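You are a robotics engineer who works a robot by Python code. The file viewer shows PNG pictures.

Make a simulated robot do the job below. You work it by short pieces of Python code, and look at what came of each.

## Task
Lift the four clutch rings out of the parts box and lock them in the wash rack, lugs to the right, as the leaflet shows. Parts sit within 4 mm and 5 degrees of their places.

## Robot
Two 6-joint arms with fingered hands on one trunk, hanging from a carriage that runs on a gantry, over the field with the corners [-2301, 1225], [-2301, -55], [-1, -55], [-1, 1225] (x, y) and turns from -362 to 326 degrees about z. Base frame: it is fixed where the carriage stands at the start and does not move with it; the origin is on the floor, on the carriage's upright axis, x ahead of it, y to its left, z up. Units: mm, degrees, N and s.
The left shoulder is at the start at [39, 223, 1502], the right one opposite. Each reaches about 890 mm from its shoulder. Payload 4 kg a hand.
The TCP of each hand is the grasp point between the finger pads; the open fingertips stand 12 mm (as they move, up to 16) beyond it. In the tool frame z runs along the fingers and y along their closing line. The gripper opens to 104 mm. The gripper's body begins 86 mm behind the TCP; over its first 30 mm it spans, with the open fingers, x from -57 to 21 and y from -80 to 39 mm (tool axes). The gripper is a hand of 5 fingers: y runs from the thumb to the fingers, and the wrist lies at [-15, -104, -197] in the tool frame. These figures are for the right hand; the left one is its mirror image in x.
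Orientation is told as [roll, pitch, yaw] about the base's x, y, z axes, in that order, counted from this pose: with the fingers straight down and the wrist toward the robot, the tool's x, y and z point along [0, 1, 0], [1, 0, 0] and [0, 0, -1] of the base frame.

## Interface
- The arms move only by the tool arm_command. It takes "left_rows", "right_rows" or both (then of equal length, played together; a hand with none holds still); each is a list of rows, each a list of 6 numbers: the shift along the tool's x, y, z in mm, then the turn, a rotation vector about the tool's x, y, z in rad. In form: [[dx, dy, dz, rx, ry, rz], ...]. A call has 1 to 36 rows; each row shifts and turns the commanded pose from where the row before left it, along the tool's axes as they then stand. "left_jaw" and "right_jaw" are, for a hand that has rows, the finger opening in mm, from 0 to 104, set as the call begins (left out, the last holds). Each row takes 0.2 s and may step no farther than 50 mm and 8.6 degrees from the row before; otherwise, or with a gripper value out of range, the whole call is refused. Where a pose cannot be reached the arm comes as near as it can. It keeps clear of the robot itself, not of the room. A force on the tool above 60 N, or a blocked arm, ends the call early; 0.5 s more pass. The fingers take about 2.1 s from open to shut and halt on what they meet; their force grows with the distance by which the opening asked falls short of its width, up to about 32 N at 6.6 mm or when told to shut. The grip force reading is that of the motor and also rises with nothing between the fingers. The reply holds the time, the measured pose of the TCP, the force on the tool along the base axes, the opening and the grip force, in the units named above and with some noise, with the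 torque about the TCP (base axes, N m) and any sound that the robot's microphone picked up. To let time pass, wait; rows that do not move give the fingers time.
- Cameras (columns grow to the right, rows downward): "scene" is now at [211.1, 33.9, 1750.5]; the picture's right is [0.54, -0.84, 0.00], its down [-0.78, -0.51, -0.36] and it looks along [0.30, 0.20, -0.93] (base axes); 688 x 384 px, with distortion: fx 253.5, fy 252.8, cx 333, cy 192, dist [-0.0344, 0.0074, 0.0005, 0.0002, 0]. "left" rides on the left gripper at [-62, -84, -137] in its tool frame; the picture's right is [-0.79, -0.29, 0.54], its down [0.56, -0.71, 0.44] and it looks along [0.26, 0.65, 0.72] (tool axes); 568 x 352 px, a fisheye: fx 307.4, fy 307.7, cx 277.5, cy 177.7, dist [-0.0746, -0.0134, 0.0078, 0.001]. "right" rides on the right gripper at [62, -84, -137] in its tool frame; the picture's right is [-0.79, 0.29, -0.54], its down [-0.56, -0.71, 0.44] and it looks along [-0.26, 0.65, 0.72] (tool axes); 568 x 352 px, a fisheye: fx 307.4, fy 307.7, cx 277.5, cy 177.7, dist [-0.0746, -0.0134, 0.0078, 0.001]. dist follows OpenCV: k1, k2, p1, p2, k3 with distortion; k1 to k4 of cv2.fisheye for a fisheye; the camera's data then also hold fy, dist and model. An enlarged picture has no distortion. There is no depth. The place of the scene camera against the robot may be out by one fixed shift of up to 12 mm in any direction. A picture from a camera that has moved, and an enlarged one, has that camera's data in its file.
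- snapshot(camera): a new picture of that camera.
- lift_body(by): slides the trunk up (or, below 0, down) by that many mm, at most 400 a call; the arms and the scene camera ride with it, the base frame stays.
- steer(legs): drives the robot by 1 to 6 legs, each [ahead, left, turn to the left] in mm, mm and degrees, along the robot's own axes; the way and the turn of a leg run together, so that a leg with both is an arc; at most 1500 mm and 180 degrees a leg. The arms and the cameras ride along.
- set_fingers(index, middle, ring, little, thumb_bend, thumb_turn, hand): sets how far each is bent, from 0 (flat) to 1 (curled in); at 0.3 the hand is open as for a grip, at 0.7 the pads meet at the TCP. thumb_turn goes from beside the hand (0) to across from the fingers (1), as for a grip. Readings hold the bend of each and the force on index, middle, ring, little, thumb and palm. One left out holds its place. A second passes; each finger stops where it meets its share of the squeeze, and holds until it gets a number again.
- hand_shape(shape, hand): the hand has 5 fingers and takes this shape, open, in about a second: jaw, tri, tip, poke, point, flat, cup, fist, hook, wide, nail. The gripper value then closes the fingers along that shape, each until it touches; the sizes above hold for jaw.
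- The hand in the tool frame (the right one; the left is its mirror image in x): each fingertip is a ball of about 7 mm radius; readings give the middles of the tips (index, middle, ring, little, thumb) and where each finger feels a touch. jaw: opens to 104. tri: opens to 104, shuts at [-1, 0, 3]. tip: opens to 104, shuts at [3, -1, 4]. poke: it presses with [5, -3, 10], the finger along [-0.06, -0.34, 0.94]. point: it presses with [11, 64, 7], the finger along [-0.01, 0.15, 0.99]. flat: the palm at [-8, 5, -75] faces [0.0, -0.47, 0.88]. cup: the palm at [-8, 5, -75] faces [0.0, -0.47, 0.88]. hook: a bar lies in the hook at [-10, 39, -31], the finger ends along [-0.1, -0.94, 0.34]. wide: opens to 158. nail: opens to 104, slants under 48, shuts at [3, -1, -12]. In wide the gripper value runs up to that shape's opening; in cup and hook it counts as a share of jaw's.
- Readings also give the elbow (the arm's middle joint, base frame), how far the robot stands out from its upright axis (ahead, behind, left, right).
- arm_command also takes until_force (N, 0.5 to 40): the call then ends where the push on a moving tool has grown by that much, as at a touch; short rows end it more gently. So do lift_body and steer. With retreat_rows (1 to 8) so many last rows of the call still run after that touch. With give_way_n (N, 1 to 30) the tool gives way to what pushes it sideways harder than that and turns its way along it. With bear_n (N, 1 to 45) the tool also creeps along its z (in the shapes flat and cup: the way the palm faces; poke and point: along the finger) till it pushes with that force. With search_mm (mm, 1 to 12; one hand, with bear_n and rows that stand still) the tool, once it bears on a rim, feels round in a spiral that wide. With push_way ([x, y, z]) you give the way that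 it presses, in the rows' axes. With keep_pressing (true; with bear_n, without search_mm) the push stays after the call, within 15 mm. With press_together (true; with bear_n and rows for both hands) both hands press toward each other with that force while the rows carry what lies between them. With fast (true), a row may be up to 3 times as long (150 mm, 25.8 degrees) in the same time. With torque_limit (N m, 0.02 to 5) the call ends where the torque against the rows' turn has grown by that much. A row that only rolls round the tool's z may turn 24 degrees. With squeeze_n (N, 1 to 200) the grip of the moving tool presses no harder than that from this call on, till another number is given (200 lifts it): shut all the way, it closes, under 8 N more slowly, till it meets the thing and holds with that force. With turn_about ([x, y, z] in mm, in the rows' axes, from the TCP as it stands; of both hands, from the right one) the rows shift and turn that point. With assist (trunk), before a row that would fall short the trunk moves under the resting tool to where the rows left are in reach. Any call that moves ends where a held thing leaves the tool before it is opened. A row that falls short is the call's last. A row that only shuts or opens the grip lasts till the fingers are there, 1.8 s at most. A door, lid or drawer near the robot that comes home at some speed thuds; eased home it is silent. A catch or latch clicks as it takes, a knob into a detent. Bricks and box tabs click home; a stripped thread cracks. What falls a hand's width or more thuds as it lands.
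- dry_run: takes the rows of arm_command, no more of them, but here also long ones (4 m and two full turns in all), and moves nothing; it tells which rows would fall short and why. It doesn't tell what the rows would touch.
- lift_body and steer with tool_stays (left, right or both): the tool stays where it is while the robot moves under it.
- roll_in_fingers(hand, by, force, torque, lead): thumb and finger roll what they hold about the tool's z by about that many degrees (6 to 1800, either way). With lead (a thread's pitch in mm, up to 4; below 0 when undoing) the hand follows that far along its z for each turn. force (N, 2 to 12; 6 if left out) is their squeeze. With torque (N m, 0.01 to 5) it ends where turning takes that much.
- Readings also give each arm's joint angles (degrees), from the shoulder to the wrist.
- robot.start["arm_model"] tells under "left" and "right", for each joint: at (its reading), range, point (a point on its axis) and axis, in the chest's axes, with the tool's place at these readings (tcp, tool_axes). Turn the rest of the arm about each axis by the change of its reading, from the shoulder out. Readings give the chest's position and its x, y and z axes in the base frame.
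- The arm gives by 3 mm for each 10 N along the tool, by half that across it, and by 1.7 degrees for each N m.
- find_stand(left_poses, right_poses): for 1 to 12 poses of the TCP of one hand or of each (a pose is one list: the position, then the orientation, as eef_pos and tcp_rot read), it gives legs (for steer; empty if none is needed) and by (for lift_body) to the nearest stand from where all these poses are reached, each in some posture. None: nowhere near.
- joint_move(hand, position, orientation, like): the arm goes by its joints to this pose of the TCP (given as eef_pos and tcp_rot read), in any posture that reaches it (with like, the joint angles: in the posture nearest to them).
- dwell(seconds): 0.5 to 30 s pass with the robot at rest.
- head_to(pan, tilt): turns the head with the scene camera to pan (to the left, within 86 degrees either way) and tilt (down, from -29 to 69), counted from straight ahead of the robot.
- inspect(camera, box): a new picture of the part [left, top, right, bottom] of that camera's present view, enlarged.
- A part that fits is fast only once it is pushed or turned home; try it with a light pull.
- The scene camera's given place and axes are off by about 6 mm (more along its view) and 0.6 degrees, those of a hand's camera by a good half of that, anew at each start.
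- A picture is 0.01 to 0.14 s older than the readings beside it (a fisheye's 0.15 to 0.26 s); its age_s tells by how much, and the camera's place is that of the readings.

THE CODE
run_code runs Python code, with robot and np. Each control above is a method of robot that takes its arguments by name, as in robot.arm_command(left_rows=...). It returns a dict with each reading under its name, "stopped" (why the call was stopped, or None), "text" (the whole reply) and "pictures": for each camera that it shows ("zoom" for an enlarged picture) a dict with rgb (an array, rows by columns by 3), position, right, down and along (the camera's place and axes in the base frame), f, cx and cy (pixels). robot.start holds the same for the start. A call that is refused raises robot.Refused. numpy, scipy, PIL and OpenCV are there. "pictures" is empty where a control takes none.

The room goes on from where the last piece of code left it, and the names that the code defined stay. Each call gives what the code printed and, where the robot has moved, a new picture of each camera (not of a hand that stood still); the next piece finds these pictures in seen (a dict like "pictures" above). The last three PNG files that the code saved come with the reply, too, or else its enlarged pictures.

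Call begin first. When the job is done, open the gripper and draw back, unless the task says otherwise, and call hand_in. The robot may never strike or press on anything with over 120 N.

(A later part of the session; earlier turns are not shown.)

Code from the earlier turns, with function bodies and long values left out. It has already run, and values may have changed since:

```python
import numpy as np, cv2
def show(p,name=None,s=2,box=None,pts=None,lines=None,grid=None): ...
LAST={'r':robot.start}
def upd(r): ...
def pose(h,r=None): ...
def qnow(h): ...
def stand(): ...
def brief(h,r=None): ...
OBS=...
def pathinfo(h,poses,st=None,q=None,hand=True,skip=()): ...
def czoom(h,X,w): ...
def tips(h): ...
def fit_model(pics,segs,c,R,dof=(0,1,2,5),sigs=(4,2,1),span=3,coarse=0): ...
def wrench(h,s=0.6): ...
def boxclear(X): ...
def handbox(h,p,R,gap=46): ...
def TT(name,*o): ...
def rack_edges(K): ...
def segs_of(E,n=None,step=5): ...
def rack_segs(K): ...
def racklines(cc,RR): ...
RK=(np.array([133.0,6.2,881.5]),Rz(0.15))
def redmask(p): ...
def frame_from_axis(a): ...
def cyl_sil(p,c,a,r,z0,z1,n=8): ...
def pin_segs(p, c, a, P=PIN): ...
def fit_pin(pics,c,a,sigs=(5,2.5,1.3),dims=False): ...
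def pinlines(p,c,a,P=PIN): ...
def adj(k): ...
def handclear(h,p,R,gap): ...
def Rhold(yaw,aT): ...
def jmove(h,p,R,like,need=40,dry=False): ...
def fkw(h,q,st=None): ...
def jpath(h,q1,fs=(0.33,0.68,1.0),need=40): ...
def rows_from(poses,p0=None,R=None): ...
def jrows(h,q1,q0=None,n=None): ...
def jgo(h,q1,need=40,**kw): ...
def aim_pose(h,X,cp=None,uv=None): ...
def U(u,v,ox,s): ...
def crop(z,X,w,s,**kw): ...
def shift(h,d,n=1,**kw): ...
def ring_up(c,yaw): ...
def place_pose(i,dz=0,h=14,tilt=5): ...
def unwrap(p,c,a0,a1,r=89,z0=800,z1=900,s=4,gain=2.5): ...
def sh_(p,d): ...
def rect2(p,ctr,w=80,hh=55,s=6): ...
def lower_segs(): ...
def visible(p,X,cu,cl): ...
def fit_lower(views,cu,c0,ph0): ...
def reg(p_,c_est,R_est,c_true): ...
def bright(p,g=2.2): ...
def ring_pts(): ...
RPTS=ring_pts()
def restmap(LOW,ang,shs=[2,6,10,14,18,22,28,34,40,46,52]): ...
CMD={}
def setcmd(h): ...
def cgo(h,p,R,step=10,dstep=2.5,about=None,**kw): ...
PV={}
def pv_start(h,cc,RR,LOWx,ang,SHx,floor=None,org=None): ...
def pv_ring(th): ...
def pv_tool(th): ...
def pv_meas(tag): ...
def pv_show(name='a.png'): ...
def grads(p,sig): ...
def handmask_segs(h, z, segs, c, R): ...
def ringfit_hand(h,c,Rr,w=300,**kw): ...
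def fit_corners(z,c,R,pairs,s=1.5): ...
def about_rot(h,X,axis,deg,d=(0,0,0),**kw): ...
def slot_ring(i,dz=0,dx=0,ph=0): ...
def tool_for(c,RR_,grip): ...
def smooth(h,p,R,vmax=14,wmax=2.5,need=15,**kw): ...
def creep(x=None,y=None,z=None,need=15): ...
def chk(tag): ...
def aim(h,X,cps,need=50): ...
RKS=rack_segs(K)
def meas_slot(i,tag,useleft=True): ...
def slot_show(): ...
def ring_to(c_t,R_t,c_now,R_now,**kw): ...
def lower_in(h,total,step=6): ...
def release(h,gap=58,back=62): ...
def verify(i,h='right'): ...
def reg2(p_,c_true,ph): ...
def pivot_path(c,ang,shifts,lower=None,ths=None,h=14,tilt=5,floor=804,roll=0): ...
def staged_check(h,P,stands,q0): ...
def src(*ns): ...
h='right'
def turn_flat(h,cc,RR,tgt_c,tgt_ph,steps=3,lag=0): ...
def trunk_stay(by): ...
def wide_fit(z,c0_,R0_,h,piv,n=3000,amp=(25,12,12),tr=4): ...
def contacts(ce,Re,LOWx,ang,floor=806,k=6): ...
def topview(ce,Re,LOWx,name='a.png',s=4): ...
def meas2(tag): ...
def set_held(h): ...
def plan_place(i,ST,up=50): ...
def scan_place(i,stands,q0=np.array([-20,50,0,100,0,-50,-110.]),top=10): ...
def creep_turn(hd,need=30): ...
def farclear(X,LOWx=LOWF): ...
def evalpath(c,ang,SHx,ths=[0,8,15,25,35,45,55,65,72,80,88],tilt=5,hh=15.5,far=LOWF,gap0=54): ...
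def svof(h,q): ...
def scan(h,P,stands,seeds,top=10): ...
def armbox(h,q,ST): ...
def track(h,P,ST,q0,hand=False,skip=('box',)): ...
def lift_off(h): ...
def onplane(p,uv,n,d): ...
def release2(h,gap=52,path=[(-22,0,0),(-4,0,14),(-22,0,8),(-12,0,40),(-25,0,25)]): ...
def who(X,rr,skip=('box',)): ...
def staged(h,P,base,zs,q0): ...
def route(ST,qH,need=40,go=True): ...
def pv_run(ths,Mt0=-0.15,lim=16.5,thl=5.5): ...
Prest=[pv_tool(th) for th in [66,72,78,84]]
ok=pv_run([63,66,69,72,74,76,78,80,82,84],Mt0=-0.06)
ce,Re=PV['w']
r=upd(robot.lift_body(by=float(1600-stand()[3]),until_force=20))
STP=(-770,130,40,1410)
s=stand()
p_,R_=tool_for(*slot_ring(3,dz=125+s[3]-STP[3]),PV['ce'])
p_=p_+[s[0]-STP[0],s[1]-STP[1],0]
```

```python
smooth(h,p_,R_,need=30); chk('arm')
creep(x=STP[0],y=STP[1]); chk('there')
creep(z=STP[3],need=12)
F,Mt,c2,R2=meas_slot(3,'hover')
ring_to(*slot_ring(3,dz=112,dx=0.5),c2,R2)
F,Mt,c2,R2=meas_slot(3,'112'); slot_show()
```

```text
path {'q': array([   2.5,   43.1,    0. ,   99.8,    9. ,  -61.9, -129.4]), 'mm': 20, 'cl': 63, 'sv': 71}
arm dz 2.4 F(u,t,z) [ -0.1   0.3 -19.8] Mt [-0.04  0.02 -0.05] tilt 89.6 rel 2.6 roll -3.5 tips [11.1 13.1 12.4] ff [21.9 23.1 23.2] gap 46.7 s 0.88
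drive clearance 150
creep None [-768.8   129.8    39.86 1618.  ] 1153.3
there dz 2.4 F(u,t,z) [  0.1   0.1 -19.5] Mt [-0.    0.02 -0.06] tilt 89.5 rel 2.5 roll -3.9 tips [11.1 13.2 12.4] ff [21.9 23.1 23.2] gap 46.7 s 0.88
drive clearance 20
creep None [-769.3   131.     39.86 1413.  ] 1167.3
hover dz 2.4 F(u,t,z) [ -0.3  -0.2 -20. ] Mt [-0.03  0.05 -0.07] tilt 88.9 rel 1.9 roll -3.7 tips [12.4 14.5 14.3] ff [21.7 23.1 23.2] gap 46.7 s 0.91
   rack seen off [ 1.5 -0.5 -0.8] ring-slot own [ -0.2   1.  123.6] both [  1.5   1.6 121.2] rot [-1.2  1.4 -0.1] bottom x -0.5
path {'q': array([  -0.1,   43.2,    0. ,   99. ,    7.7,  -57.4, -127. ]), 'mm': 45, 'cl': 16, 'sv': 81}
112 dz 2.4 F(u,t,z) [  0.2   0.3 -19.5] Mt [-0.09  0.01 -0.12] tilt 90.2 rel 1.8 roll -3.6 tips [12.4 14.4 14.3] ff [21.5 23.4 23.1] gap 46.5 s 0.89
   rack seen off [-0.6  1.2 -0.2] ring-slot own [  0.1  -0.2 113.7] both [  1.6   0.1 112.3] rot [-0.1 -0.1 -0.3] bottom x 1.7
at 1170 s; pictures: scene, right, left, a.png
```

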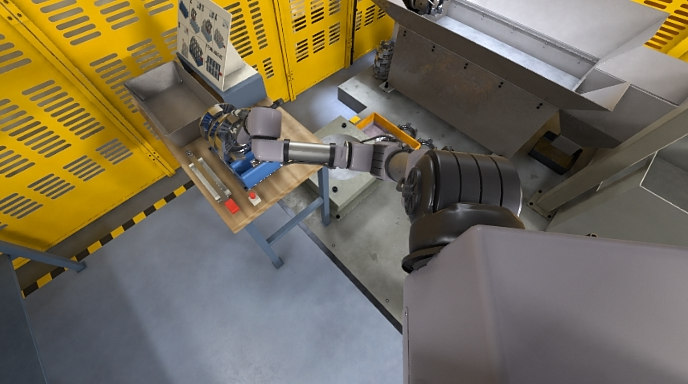

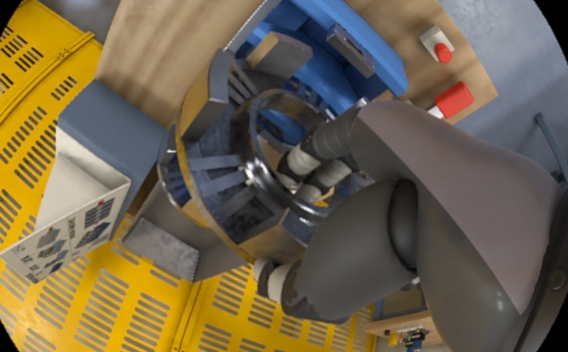

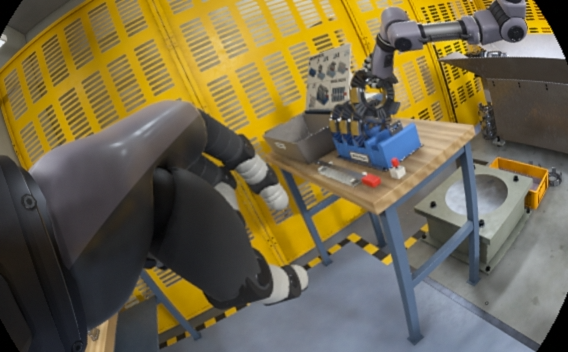

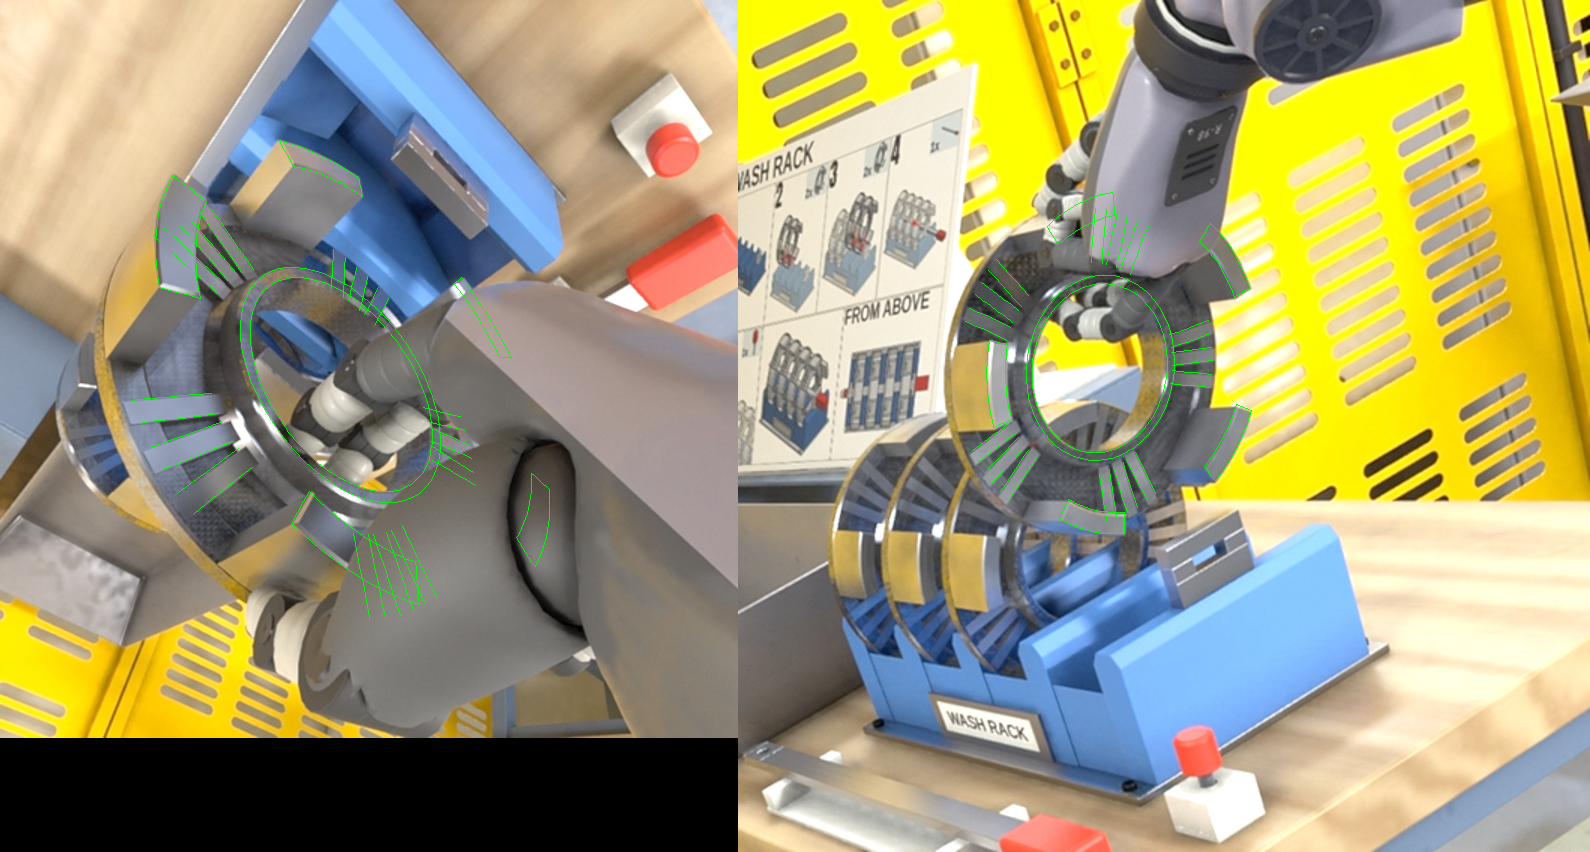

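```python
ring_to(*slot_ring(3,dz=78,dx=0.8),c2,R2)
F,Mt,c2,R2=meas_slot(3,'78')
d=lower_in(h,58); F,Mt,c2,R2=meas_slot(3,'20')
def knuckle_view(name='a.png'):
    zl2=czoom('left',[100,6,900],130); cl_,Rl,sl=fit_model([zl2],RKS,*RK,dof=(0,1,2),sigs=(4,2,1.2)); offL=RK[0]-cl_
    zl=czoom('left',[5,10,935],40); zlr=dict(zl,position=zl['position']+offL)
    show(bright(zlr,1.5),s=2,lines=[np.array([[-5,-20,923],[-5,32,923]])]).save(name); return zlr
zlr=knuckle_view(); print(c2[2]-907.3)
```

```text
path {'q': array([  -0.1,   39.3,    0. ,   94.7,    4.7,  -53. , -128.4]), 'mm': 44, 'cl': 0, 'sv': 87}
78 dz 2.4 F(u,t,z) [ -0.2  -0.6 -19.4] Mt [-0.08 -0.01 -0.08] tilt 90.1 rel 1.9 roll -3.8 tips [12.2 14.3 14.1] ff [21.4 23.6 23. ] gap 46.5 s 0.91
   rack seen off [ 1.4 -1.1  1.2] ring-slot own [-1.7  0.3 80.2] both [-0.6  0.5 79. ] rot [-0.1  0.1  0.1] bottom x -0.7
down 6 z 1061.0 F [ -0.   -0.3 -20.1] Mt [-0.09 -0.01 -0.08] ff [21.5 23.3 23. ]
down 12 z 1055.4 F [  0.3  -0.2 -19.8] Mt [-0.09 -0.02 -0.12] ff [21.6 23.2 23. ]
down 18 z 1049.8 F [ -0.2  -0.3 -19.8] Mt [-0.07  0.01 -0.13] ff [21.5 23.3 23. ]
down 24 z 1042.9 F [ -0.2  -0.2 -19.5] Mt [-0.08 -0.   -0.13] ff [21.6 23.3 23. ]
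down 30 z 1037.4 F [  0.1   0.1 -19.8] Mt [-0.08 -0.01 -0.11] ff [21.5 23.4 23. ]
down 36 z 1032.1 F [  0.1  -0.  -20.1] Mt [-0.06 -0.02 -0.09] ff [21.5 23.4 23. ]
down 42 z 1026.9 F [ -0.   -0.  -19.8] Mt [-0.09 -0.   -0.1 ] ff [21.4 23.3 23.1]
down 48 z 1019.4 F [  0.3   0.  -19.7] Mt [-0.1  -0.02 -0.1 ] ff [21.4 23.4 22.9]
down 54 z 1013.5 F [ -0.1  -0.7 -19.6] Mt [-0.07  0.02 -0.09] ff [21.5 23.3 23. ]
down 60 z 1008.9 F [  0.4   0.1 -19.2] Mt [-0.06  0.02 -0.13] ff [21.4 23.4 23.1]
20 dz 2.4 F(u,t,z) [  0.5  -0.1 -20.2] Mt [-0.09  0.03 -0.12] tilt 90.4 rel 2.1 roll -4.1 tips [12.7 14.9 14.5] ff [21.5 23.4 23. ] gap 46.4 s 0.80
   rack seen off [ 1.6 -0.7 -2.5] ring-slot own [-3.1  0.8 22.9] both [-3.6  0.2 24.6] rot [ 0.2 -0.2 -0.8] bottom x -3.3
24.63830633399482
at 1188 s; pictures: scene, right, a.png
```

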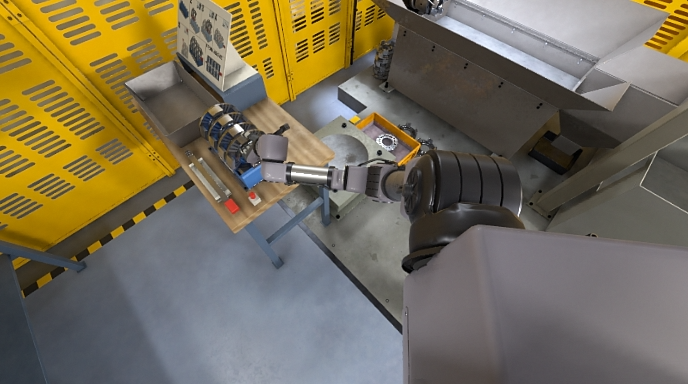

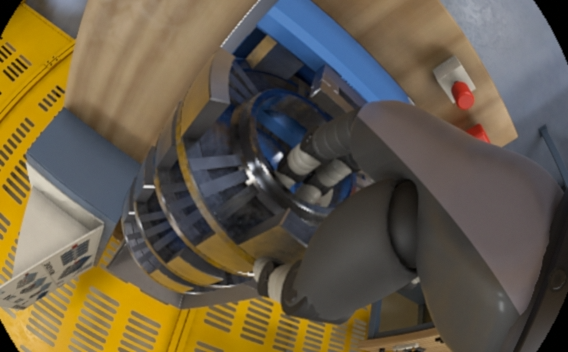

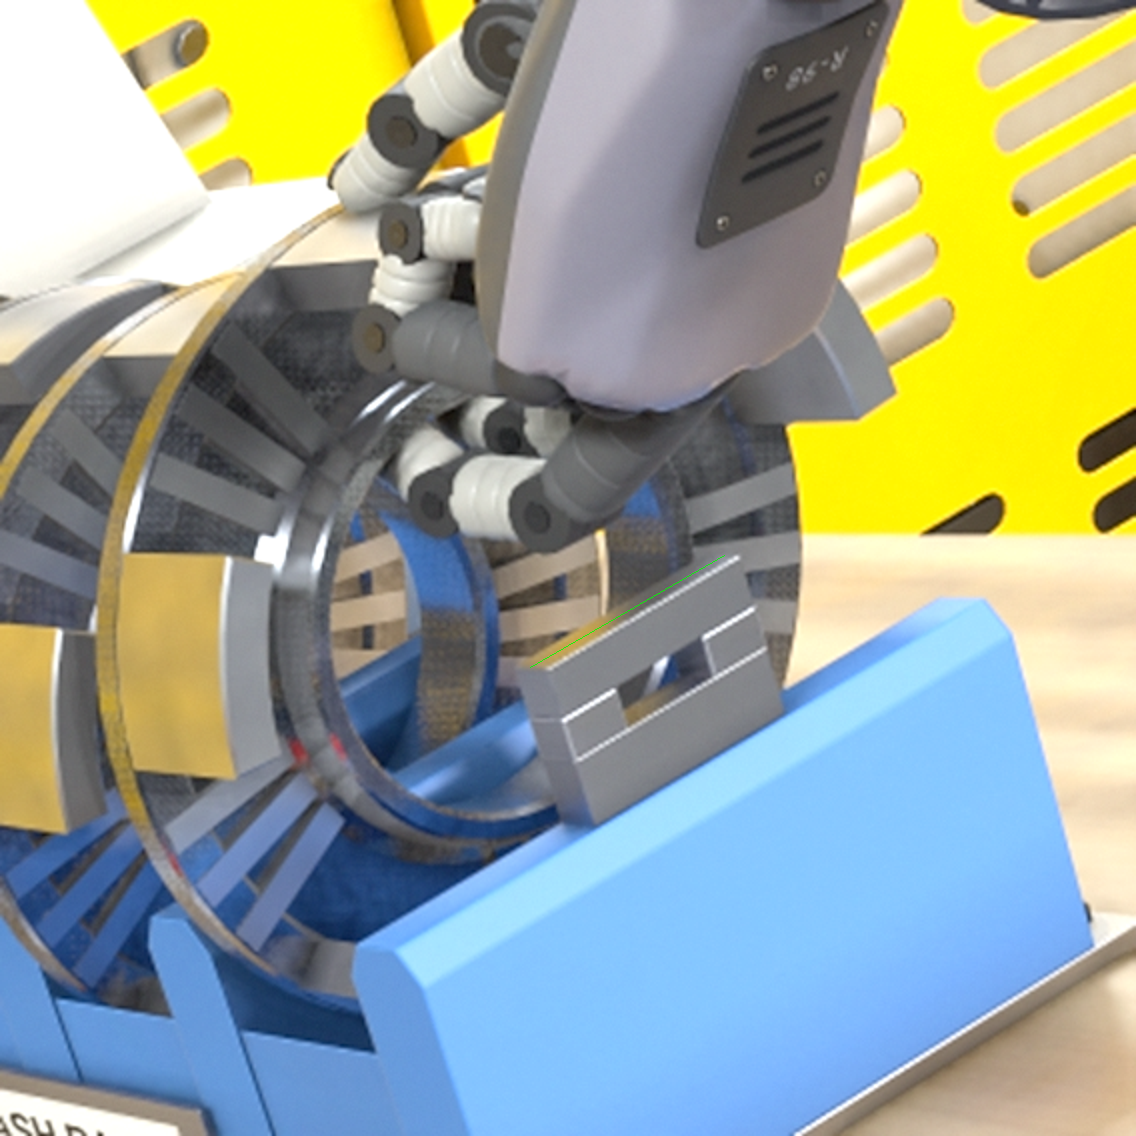

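```python
for y in [21,24]:
    print(onplane(zlr,(np.array((535,516))+.5)/2-.5,np.array([0,1.,0]),y).round(1))
T=tips(h); tipm=(T[0]+T[1])/2
about_rot(h,tipm,[0,1,0],1.5,d=(0.8,0,0))
cgo(h,CMD[h][0]-[0,0,10],CMD[h][1],step=2)
for k in range(12):
    r=cgo(h,CMD[h][0]-[0,0,2],CMD[h][1],step=1); F,M,R=wrench(h,0.5)
    print(k,'z %.1f'%pose(h)[0][2],F.round(1),(R.T@M).round(2),np.array(LAST['r'][h+'_finger forces'])[[0,1,4]],LAST['r']['right_bend'],np.array(LAST['r']['right_fingertips'])[[0,1,4],1])
    if F[2]>-9: break
zlr=knuckle_view(); F,Mt,c2,R2=meas_slot(3,'seat')
```

```text
[ -5.4  21.  951.2]
[ -9.3  24.  952.6]
0 z 995.1 [  0.9   0.3 -19.4] [ 0.05  0.01 -0.1 ] [21.7 23.3 23.5] [0.42, 0.42, 1.0, 1.0, 0.63, 1.0] [ 43.4  42.7 -10.4]
1 z 993.9 [  0.9  -0.  -19.7] [ 0.05  0.   -0.1 ] [21.7 23.6 23.5] [0.42, 0.42, 1.0, 1.0, 0.63, 1.0] [ 43.4  42.7 -10.4]
2 z 991.7 [  0.7   0.1 -19.8] [ 0.06  0.03 -0.12] [21.8 23.6 23.4] [0.42, 0.42, 1.0, 1.0, 0.63, 1.0] [ 43.4  42.7 -10.4]
3 z 991.6 [  0.2  -2.8 -15.3] [ 0.04  0.   -0.08] [20.2 21.8 25.1] [0.42, 0.42, 1.0, 1.0, 0.63, 1.0] [ 43.4  42.7 -11.1]
4 z 990.4 [ -0.2  -3.8 -11.5] [-0.01  0.02 -0.18] [19.3 20.5 26.2] [0.42, 0.42, 1.0, 1.0, 0.63, 1.0] [ 43.4  42.7 -10.9]
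5 z 990.3 [ -0.2  -3.5 -10.2] [ 0.    0.   -0.08] [18.7 19.9 27.4] [0.42, 0.42, 1.0, 1.0, 0.63, 1.0] [ 43.4  42.7 -10.9]
6 z 989.2 [ 0.2 -1.9 -6.5] [ 0.01  0.01 -0.08] [17.1 18.3 29.1] [0.44, 0.43, 1.0, 1.0, 0.62, 1.0] [ 40.5  41.8 -12.1]
seat dz 2.4 F(u,t,z) [ 0.9 -1.  -3.7] Mt [0.01 0.03 0.01] tilt 89.1 rel 2.2 roll -3.6 tips [12.9 15.  14.9] ff [16.6 17.6 30. ] gap 45.2 s 0.77
   rack seen off [ 1.5 -1.  -0.2] ring-slot own [-0.1 -0.3  2.2] both [ 1.  -0.8  0.5] rot [-1.3  1.3 -0.2] bottom x -1.0
at 1198 s; pictures: scene, right, a.png
```

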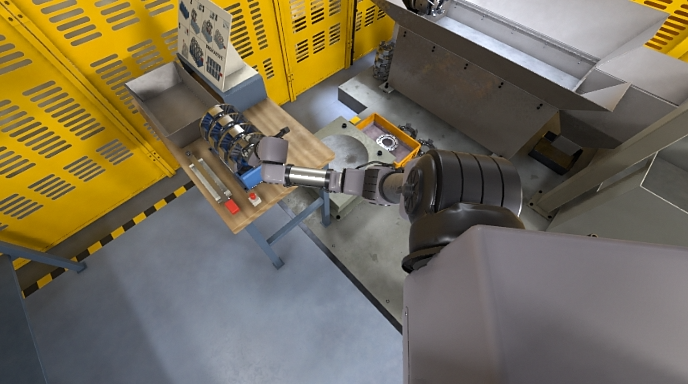

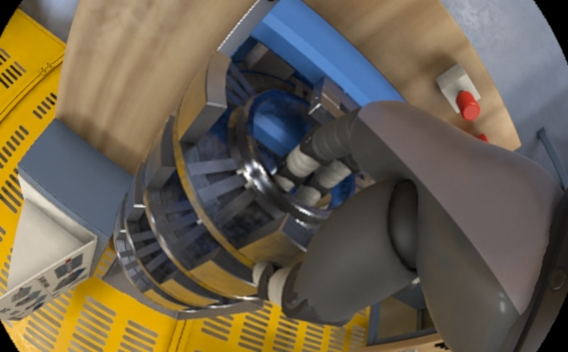

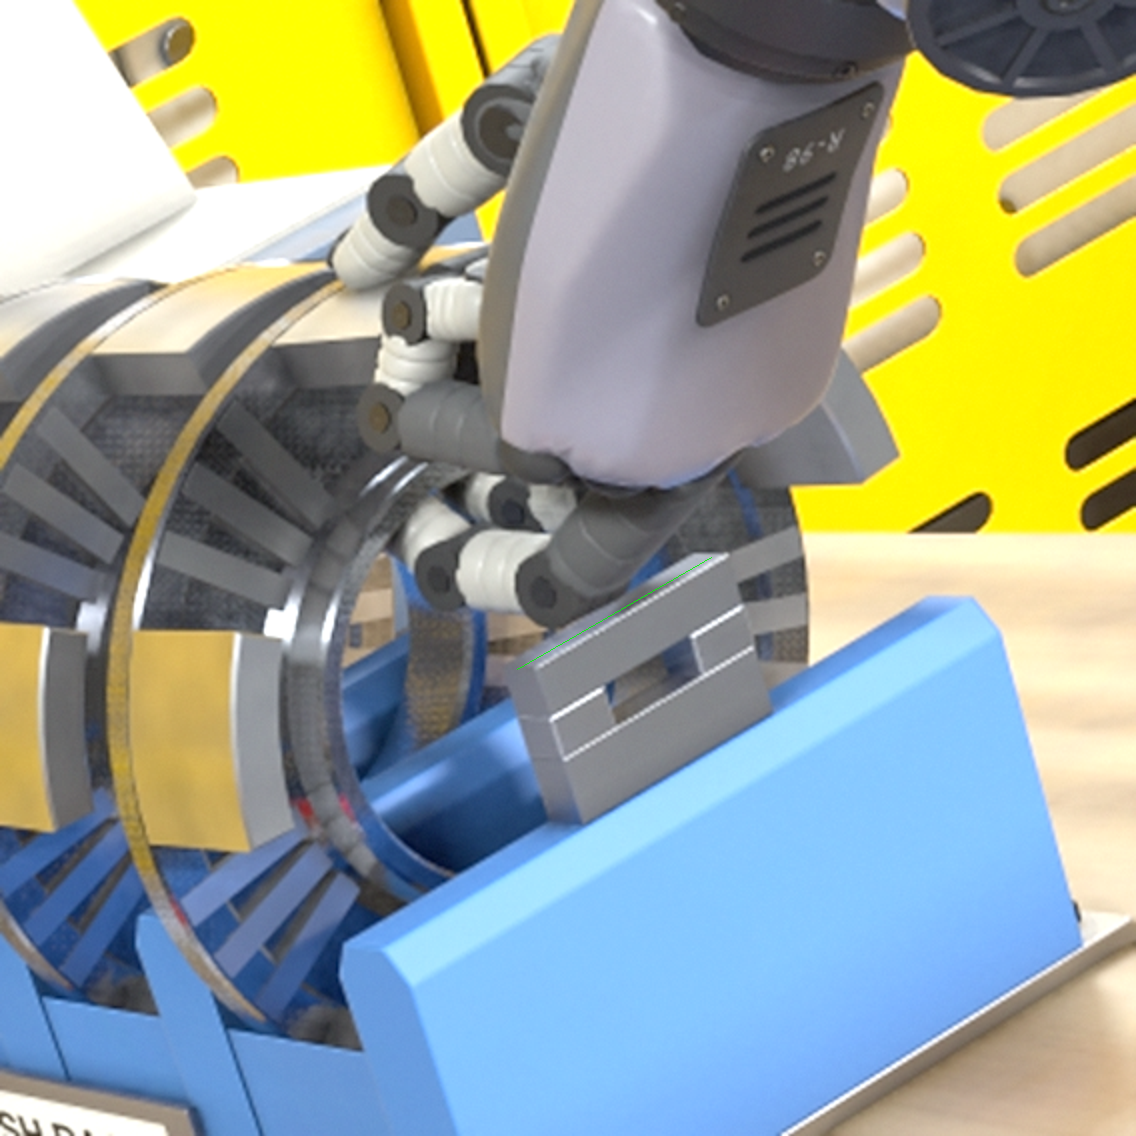

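```python
cgo(h,CMD[h][0]+[0,-0.5,-0.7],CMD[h][1],step=1)
b=LAST['r']['right_bend']; print(b)
r=upd(robot.set_fingers(hand=h,index=b[0]-0.025,middle=b[1]-0.025,thumb_bend=0.5)); brief(h); print(LAST['r']['right_bend'],np.array(LAST['r']['right_fingertips'])[[0,1,4]])
F,M,R=wrench(h,0.6); print(F,R.T@M,LAST['r']['right_finger forces'])
zlr=knuckle_view()
```

```text
[0.44, 0.44, 1.0, 1.0, 0.62, 1.0]
right t=1200 stop: None pos [ 40.1   0.9 988. ] rot [-52.7  84.4 131.4] F [-1.7  0.6  7.8] M [0.05 0.48 0.01] gap 59.1 grip 9.4 ff [ 0.1 17.7  2.1  0.1  0.1  0. ] q [   2.6   32.1    0.    81.5    1.6  -43.3 -132.2]
[0.42, 0.43, 1.0, 1.0, 0.5, 1.0] [[  9.4  43.9   4.4]
 [ -9.9  42.    3.4]
 [ -6.3 -27.7   1. ]]
[-0.92 -0.36  6.96] [-0.36 -0.03  0.11] [0.0, 7.4, 0.4, 0.1, 0.0, 0.0]
at 1201 s; pictures: scene, right, a.png
```

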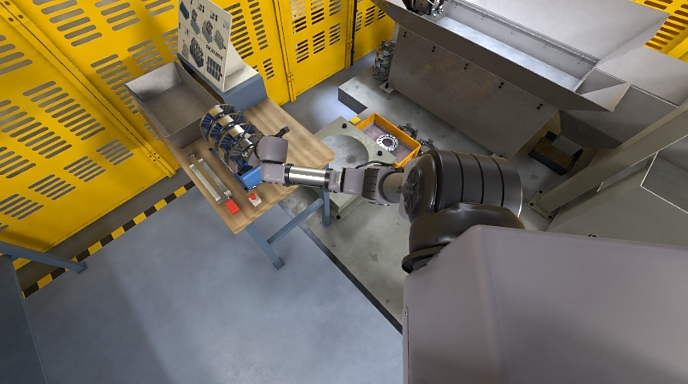

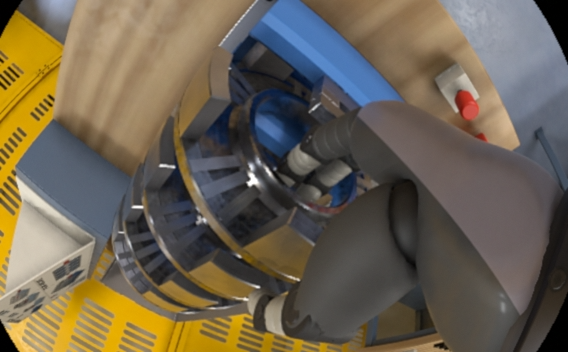

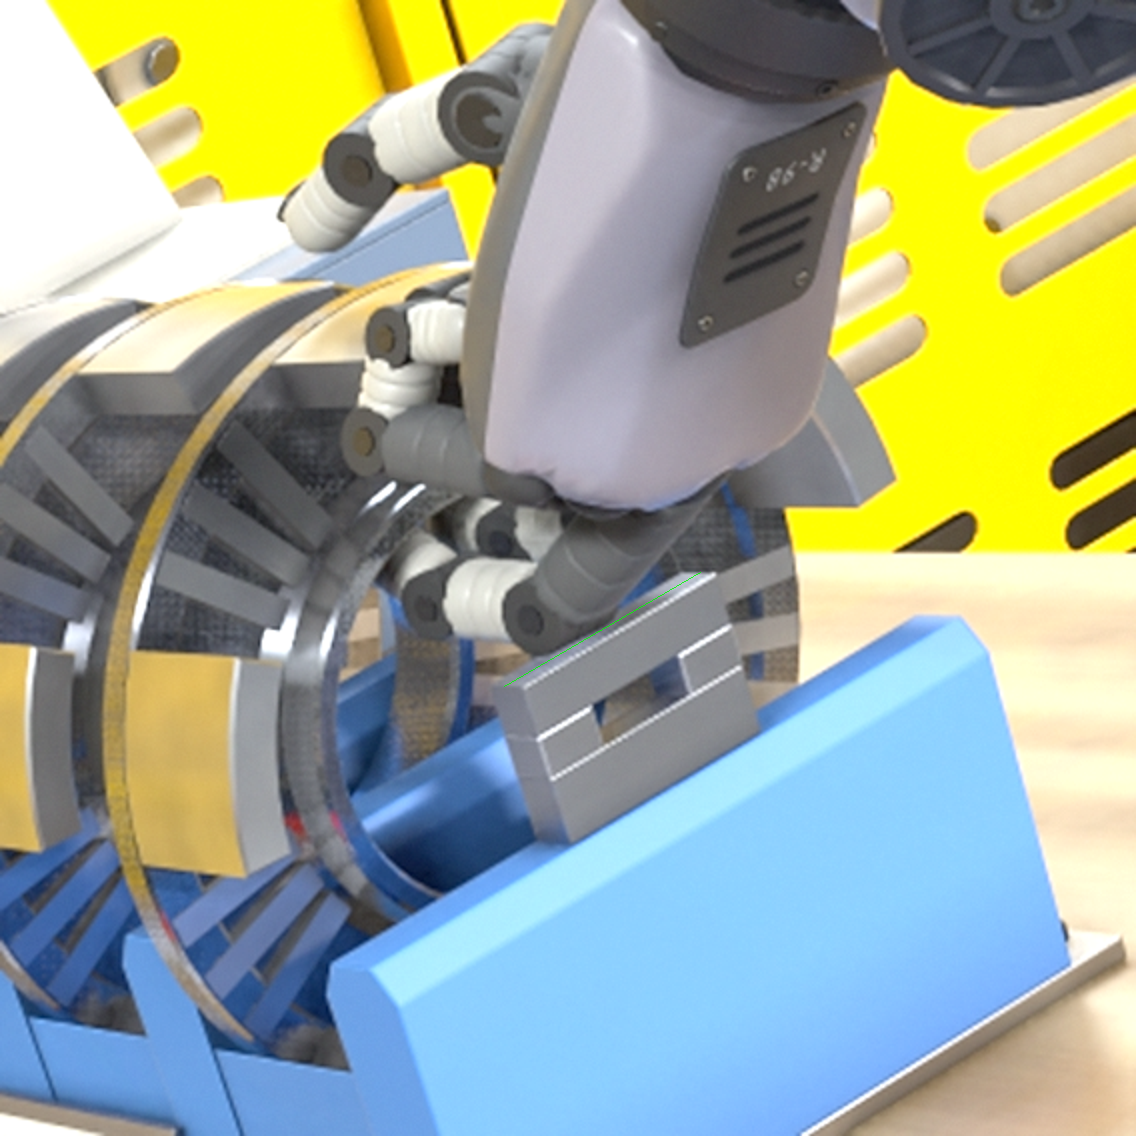

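```python
for k in range(4):
    cgo(h,CMD[h][0]+[0,0,1],CMD[h][1],step=1); F,M,R=wrench(h,0.6)
    print(pose(h)[0],F.round(1),(R.T@M).round(2),LAST['r']['right_finger forces'],np.array(LAST['r']['right_fingertips'])[[0,1],1])
    if F[2]<0.8: break
print({k:v for k,v in LAST['r'].items() if 'touch' in k})
zlr=knuckle_view()
```

```text
[ 39.    1.1 987.8] [-1.  -0.4  4.3] [-0.33  0.03  0.09] [0.0, 7.1, 0.0, 0.0, 0.0, 0.1] [43.9 43.1]
[ 38.5   1.2 987.8] [-0.1  0.6  1.5] [-0.14  0.04  0.05] [0.6, 4.7, 0.0, 0.0, 0.0, 0.0] [41.9 43.7]
[ 38.9   0.3 987.9] [-0.2  0.6  1.8] [-0.08  0.    0.05] [0.4, 5.3, 0.0, 0.1, 0.0, 0.0] [42.7 42.8]
[ 36.    1.1 987.4] [ 1.3 -0.2  1.6] [-0.   -0.01 -0.02] [0.3, 0.3, 0.0, 0.0, 0.1, 0.0] [41.4 43.2]
{'right_touch': [None, [-13.2, 36.2, 5.7], None, None, None]}
at 1207 s; pictures: scene, a.png
```

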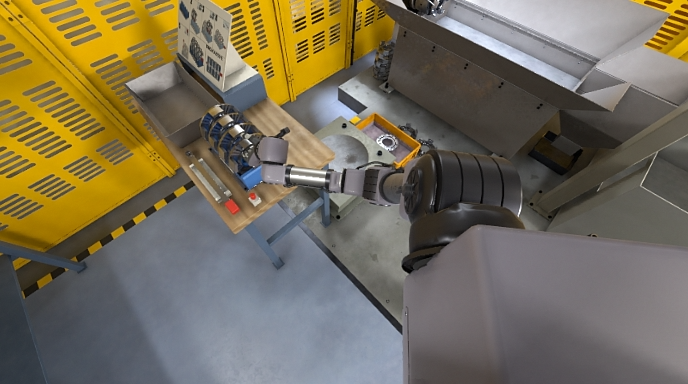

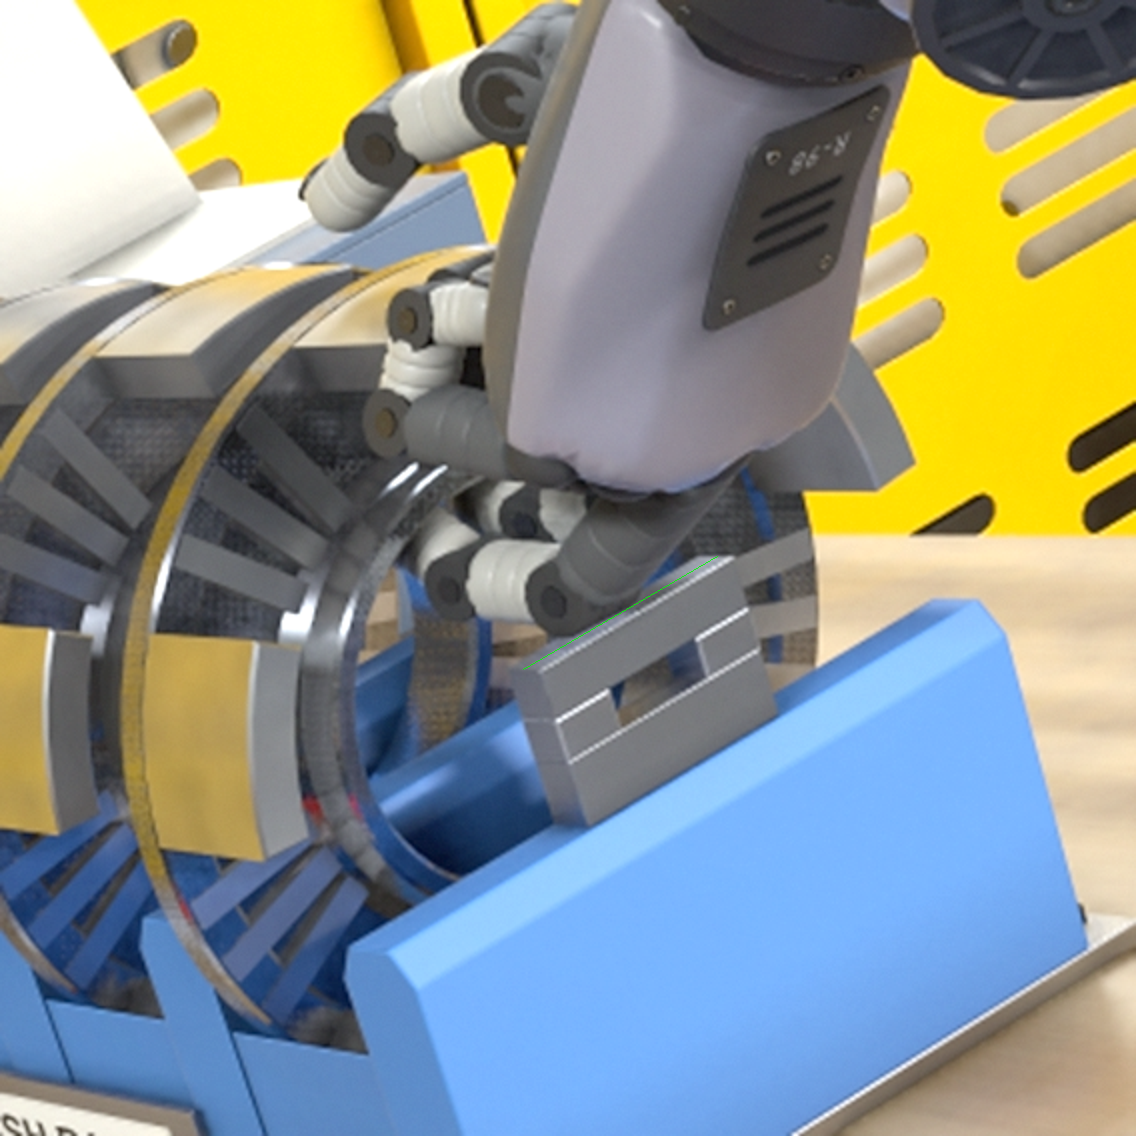

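```python
release2(h,gap=None,path=[(-10,0,-0.3),(-10,0,1),(-5,0,10),(-22,0,10),(-12,0,40),(-25,0,25)])
verify(3)
OBS['rings']=([5,-84,800],[262,96,998]); print(stand(),qnow(h),pose(h)[0])
```

```text
right t=1207 stop: None pos [ 36.    1.1 987.4] rot [-54.3  84.8 129.7] F [-0.3 -0.4 -0.7] M [-0.02  0.    0.01] gap 57.1 grip 0.2 ff [0.3 0.3 0.  0.  0.1 0. ] q [   2.1   31.9    0.    81.6    0.3  -43.  -131.5]
right t=1208 stop: stopped in row 2 (right hand): the force on the tool changed by as much as was asked; the commanded pose now lies on the row's line, as far along as the tool got pos [ 33.4   1.1 987.4] rot [-51.2  84.5 132.8] F [ 0.1 -0.1 -1.7] M [0.   0.04 0.01] gap 56.6 grip 1.4 ff [1.1 0.9 0.  0.  0.  0.1] q [   1.7   32.1    0.    82.5    0.9  -43.7 -131.6]
   > right joints allow a turn about the tool's z of: [50.0, -130.0]
   > stopped in row 2 (right hand): the force on the tool changed by as much as was asked; the commanded pose now lies on the row's line, as far along as the tool got
Traceback (most recent call last):
  File "code167", line 1, in <module>
    release2(h,gap=None,path=[(-10,0,-0.3),(-10,0,1),(-5,0,10),(-22,0,10),(-12,0,40),(-25,0,25)])
    ~~~~~~~~^^^^^^^^^^^^^^^^^^^^^^^^^^^^^^^^^^^^^^^^^^^^^^^^^^^^^^^^^^^^^^^^^^^^^^^^^^^^^^^^^^^^^
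  File "code145", line 6, in release2
    if r['stopped']: brief(h); raise RuntimeError('touch')
                               ^^^^^^^^^^^^^^^^^^^^^^^^^^^
RuntimeError: touch
at 1208 s; pictures: scene, right
```

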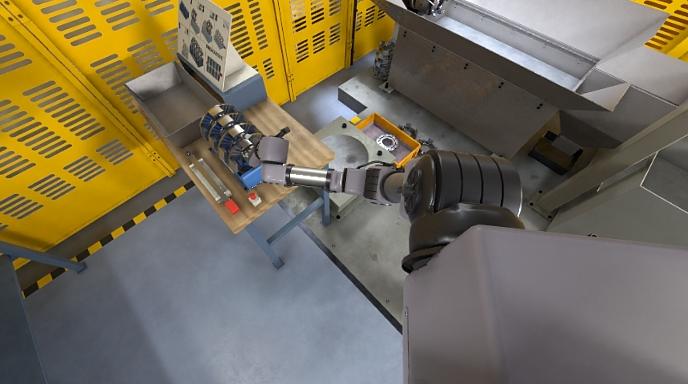

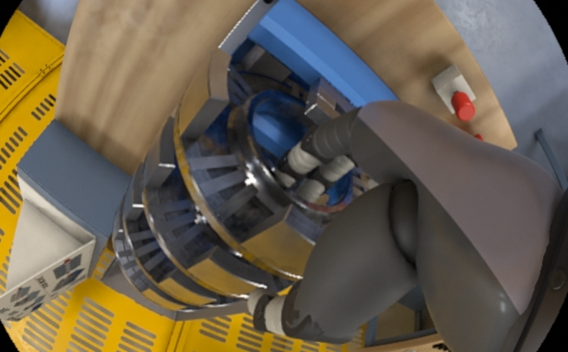

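```python
setcmd(h); print({k:v for k,v in LAST['r'].items() if 'touch' in k})
for d in [(-2,0,-1),(-4,0,0),(-4,0,0),(-4,0,0.5),(-4,0,1.5)]:
    r=cgo(h,CMD[h][0]+d,CMD[h][1],step=1,until_force=6); F,M,R=wrench(h,0.5)
    print(r['stopped'],pose(h)[0],F.round(1),(R.T@M).round(2),LAST['r']['right_finger forces'],LAST['r']['right_touch'])
    if r['stopped']: break
zlr=knuckle_view()
```

```text
{'right_touch': [[11.6, 36.1, 4.4], [-12.7, 38.6, 4.8], None, None, None]}
right t=1209 stop: stopped in row 3 (right hand): the force on the tool changed by as much as was asked; the commanded pose now lies on the row's line, as far along as the tool got pos [ 33.6   0.9 987.5] rot [-56.8  84.9 127.5] F [ 0.5 -0.3 -4.5] M [0.01 0.02 0.02] gap 56.2 grip 2.2 ff [2.8 2.4 0.1 0.1 0.  0. ] q [   1.6   32.     0.    82.2    0.   -42.9 -131. ]
   > right joints allow a turn about the tool's z of: [50.0, -130.0]
   > stopped in row 3 (right hand): the force on the tool changed by as much as was asked; the commanded pose now lies on the row's line, as far along as the tool got
stopped in row 3 (right hand): the force on the tool changed by as much as was asked; the commanded pose now lies on the row's line, as far along as the tool got [ 37.9   1.  989. ] [ 0.5  0.2 -4. ] [-0.04  0.01  0.06] [1.5, 3.6, 0.0, 0.1, 0.1, 0.0] [[10.7, 39.0, 2.9], [-8.2, 68.9, -39.4], None, None, None]
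at 1209 s; pictures: scene, right, a.png
```

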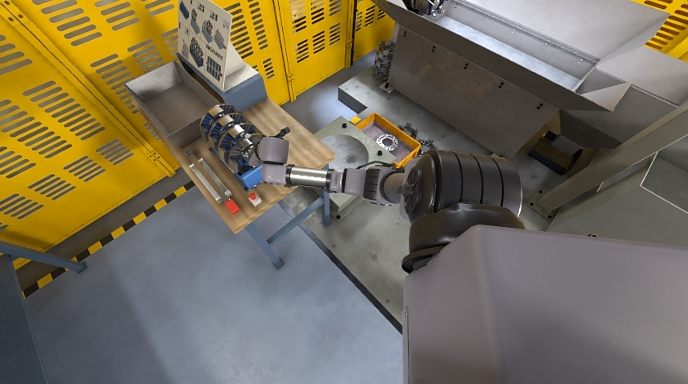

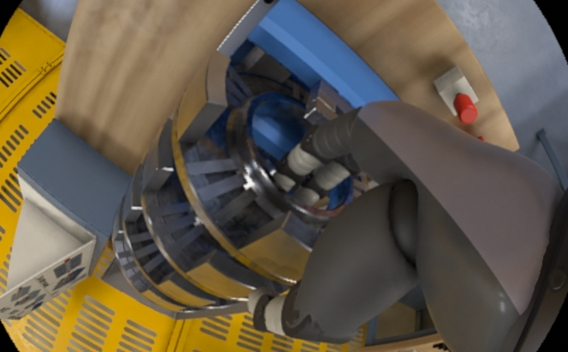

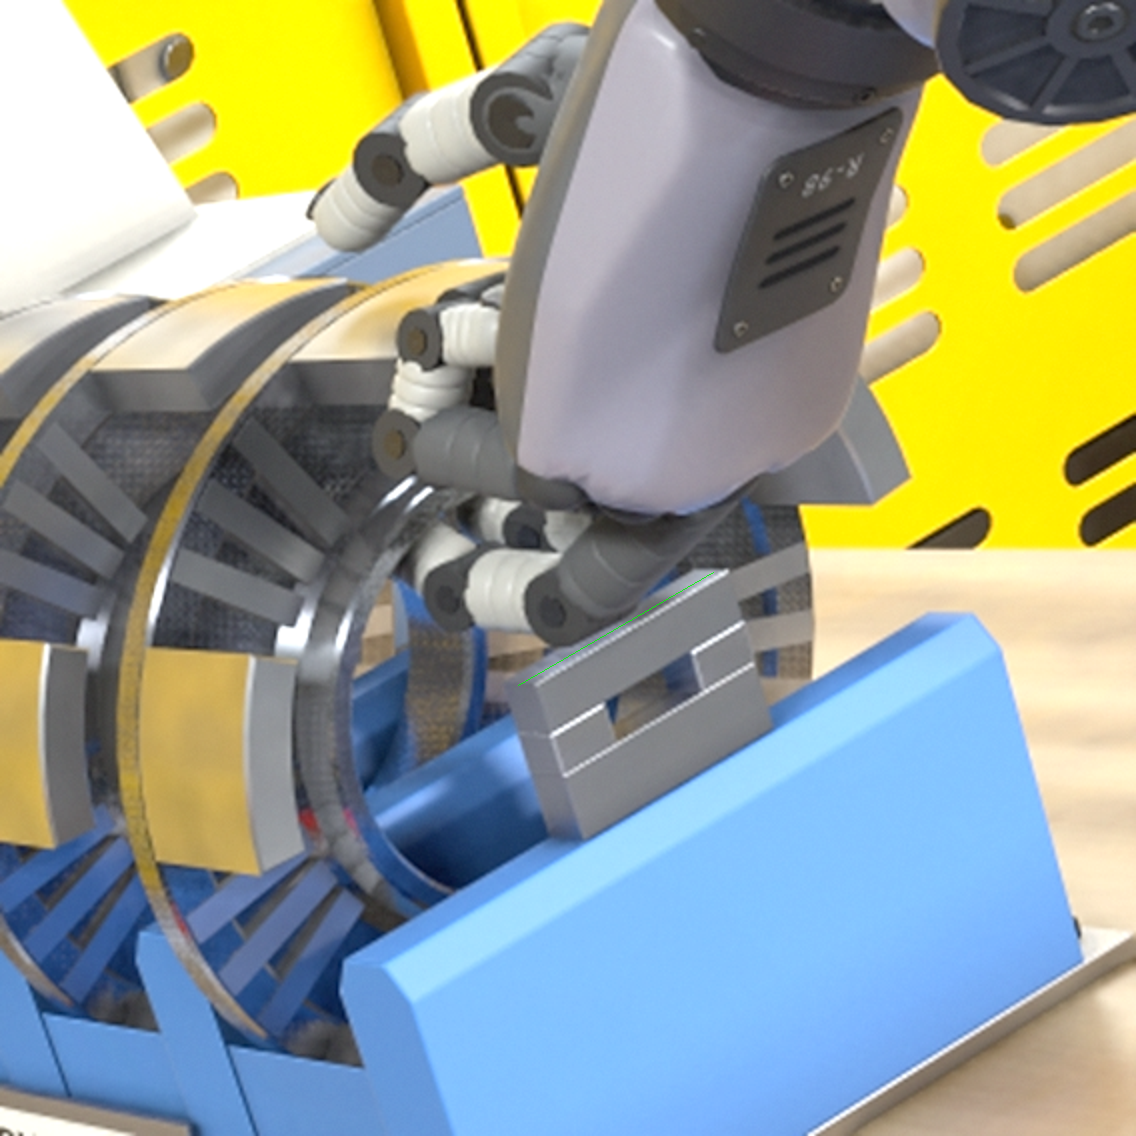

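```python
def rep(tag=''):
    F,M,R=wrench(h,0.7); print(tag,pose(h)[0],F.round(1),(R.T@M).round(2),LAST['r']['right_finger forces'],LAST['r']['right_touch'],np.array(tips(h))[[0,1]].round(1).tolist()); return F
rep('now'); setcmd(h)
T=tips(h); about_rot(h,(T[0]+T[1])/2,[0,1,0],4,d=(-3,0,-1.5)); F=rep('pitched')
for k in range(5):
    dz=float(np.clip(F[2]*0.3,-1,1)) if abs(F[2])>1 else 0
    cgo(h,CMD[h][0]+[-4,0,dz],CMD[h][1],step=1); F=rep('back %d'%k)
    if np.linalg.norm(F)>9: break
zlr=knuckle_view()
```

```text
now [ 35.3   0.7 987.4] [0.2 0.  0.1] [-0.06  0.02 -0.01] [0.4, 2.7, 0.0, 0.0, 0.0, 0.0] [[11.2, 36.2, 4.4], [-12.2, 36.8, 6.5], None, None, None] [[37.1, -5.1, 944.1], [39.3, 14.1, 946.2]]
pitched [ 35.8   1.  987.1] [ 0.3 -0.1  0.1] [ 0.   -0.03 -0.05] [0.0, 0.9, 0.1, 0.0, 0.0, 0.1] [None, [-12.1, 36.3, 5.2], None, None, None] [[35.4, -5.5, 942.0], [34.9, 14.3, 944.4]]
Traceback (most recent call last):
  File "code169", line 7, in <module>
    cgo(h,CMD[h][0]+[-4,0,dz],CMD[h][1],step=1); F=rep('back %d'%k)
                                                   ~~~^^^^^^^^^^^^^
  File "code169", line 2, in rep
    F,M,R=wrench(h,0.7); print(tag,pose(h)[0],F.round(1),(R.T@M).round(2),LAST['r']['right_finger forces'],LAST['r']['right_touch'],np.array(tips(h))[[0,1]].round(1).tolist()); return F
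                                                                                                           ~~~~~~~~~^^^^^^^^^^^^^^^
KeyError: 'right_touch'
at 1214 s; pictures: scene, right
```

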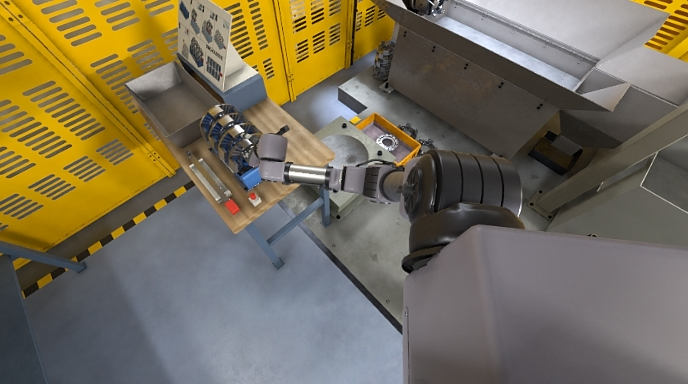

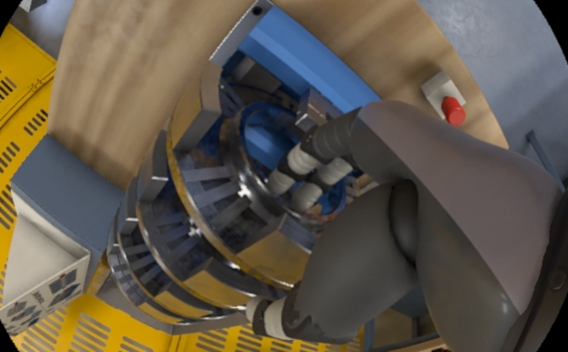

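```python
def rep(tag=''):
    F,M,R=wrench(h,0.6); print(tag,pose(h)[0],F.round(1),(R.T@M).round(2),LAST['r'][h+'_finger forces'],LAST['r'].get(h+'_touch')); return F
for d in [(-5,0,0),(-5,0,1),(-4,0,4)]:
    r=cgo(h,CMD[h][0]+d,CMD[h][1],step=2,until_force=5); F=rep('back')
    if r['stopped']: raise RuntimeError('touch')
release2(h,gap=None,path=[(-5,0,8),(-22,0,10),(-12,0,40),(-25,0,25)])
verify(3)
OBS['rings']=([5,-84,800],[262,96,998]); print(stand(),qnow(h),pose(h)[0])
```

```text
back [ 26.7   1.2 987.2] [0.1 0.2 0.2] [-0.03 -0.02  0.01] [0.0, 0.1, 0.0, 0.0, 0.0, 0.1] None
back [ 22.    1.  986.2] [ 0.5  0.2 -0.3] [-0.01 -0.02 -0.01] [0.0, 0.1, 0.0, 0.0, 0.0, 0.0] None
back [ 18.2   0.4 990.3] [ 0.1  0.4 -0.1] [ 0.02 -0.02  0.01] [0.1, 0.0, 0.0, 0.0, 0.0, 0.0] None
right t=1219 stop: None pos [ 18.2   0.4 990.3] rot [-35.8  82.  148.1] F [-0.2  0.   0.1] M [ 0.01 -0.02  0.02] gap 63.2 grip 0.2 ff [0.1 0.  0.  0.  0.  0. ] q [  -0.7   33.5    0.    88.     4.2  -49.3 -131.1]
right [-0.5 -0.7  2.7]
left [-2.7  3.8  2.6]
slot 3 offset [-1.6 -0.2  0. ] rot [-1.  -1.2  0. ] 0.78
(-767.3, 131.3, np.float64(39.85985831541468), 1414.3) [ -14.1   45.4    0.   113.3    6.3  -63.2 -116.8] [ -45.6    1.  1074.5]
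at 1226 s; pictures: scene, right, a.png
```

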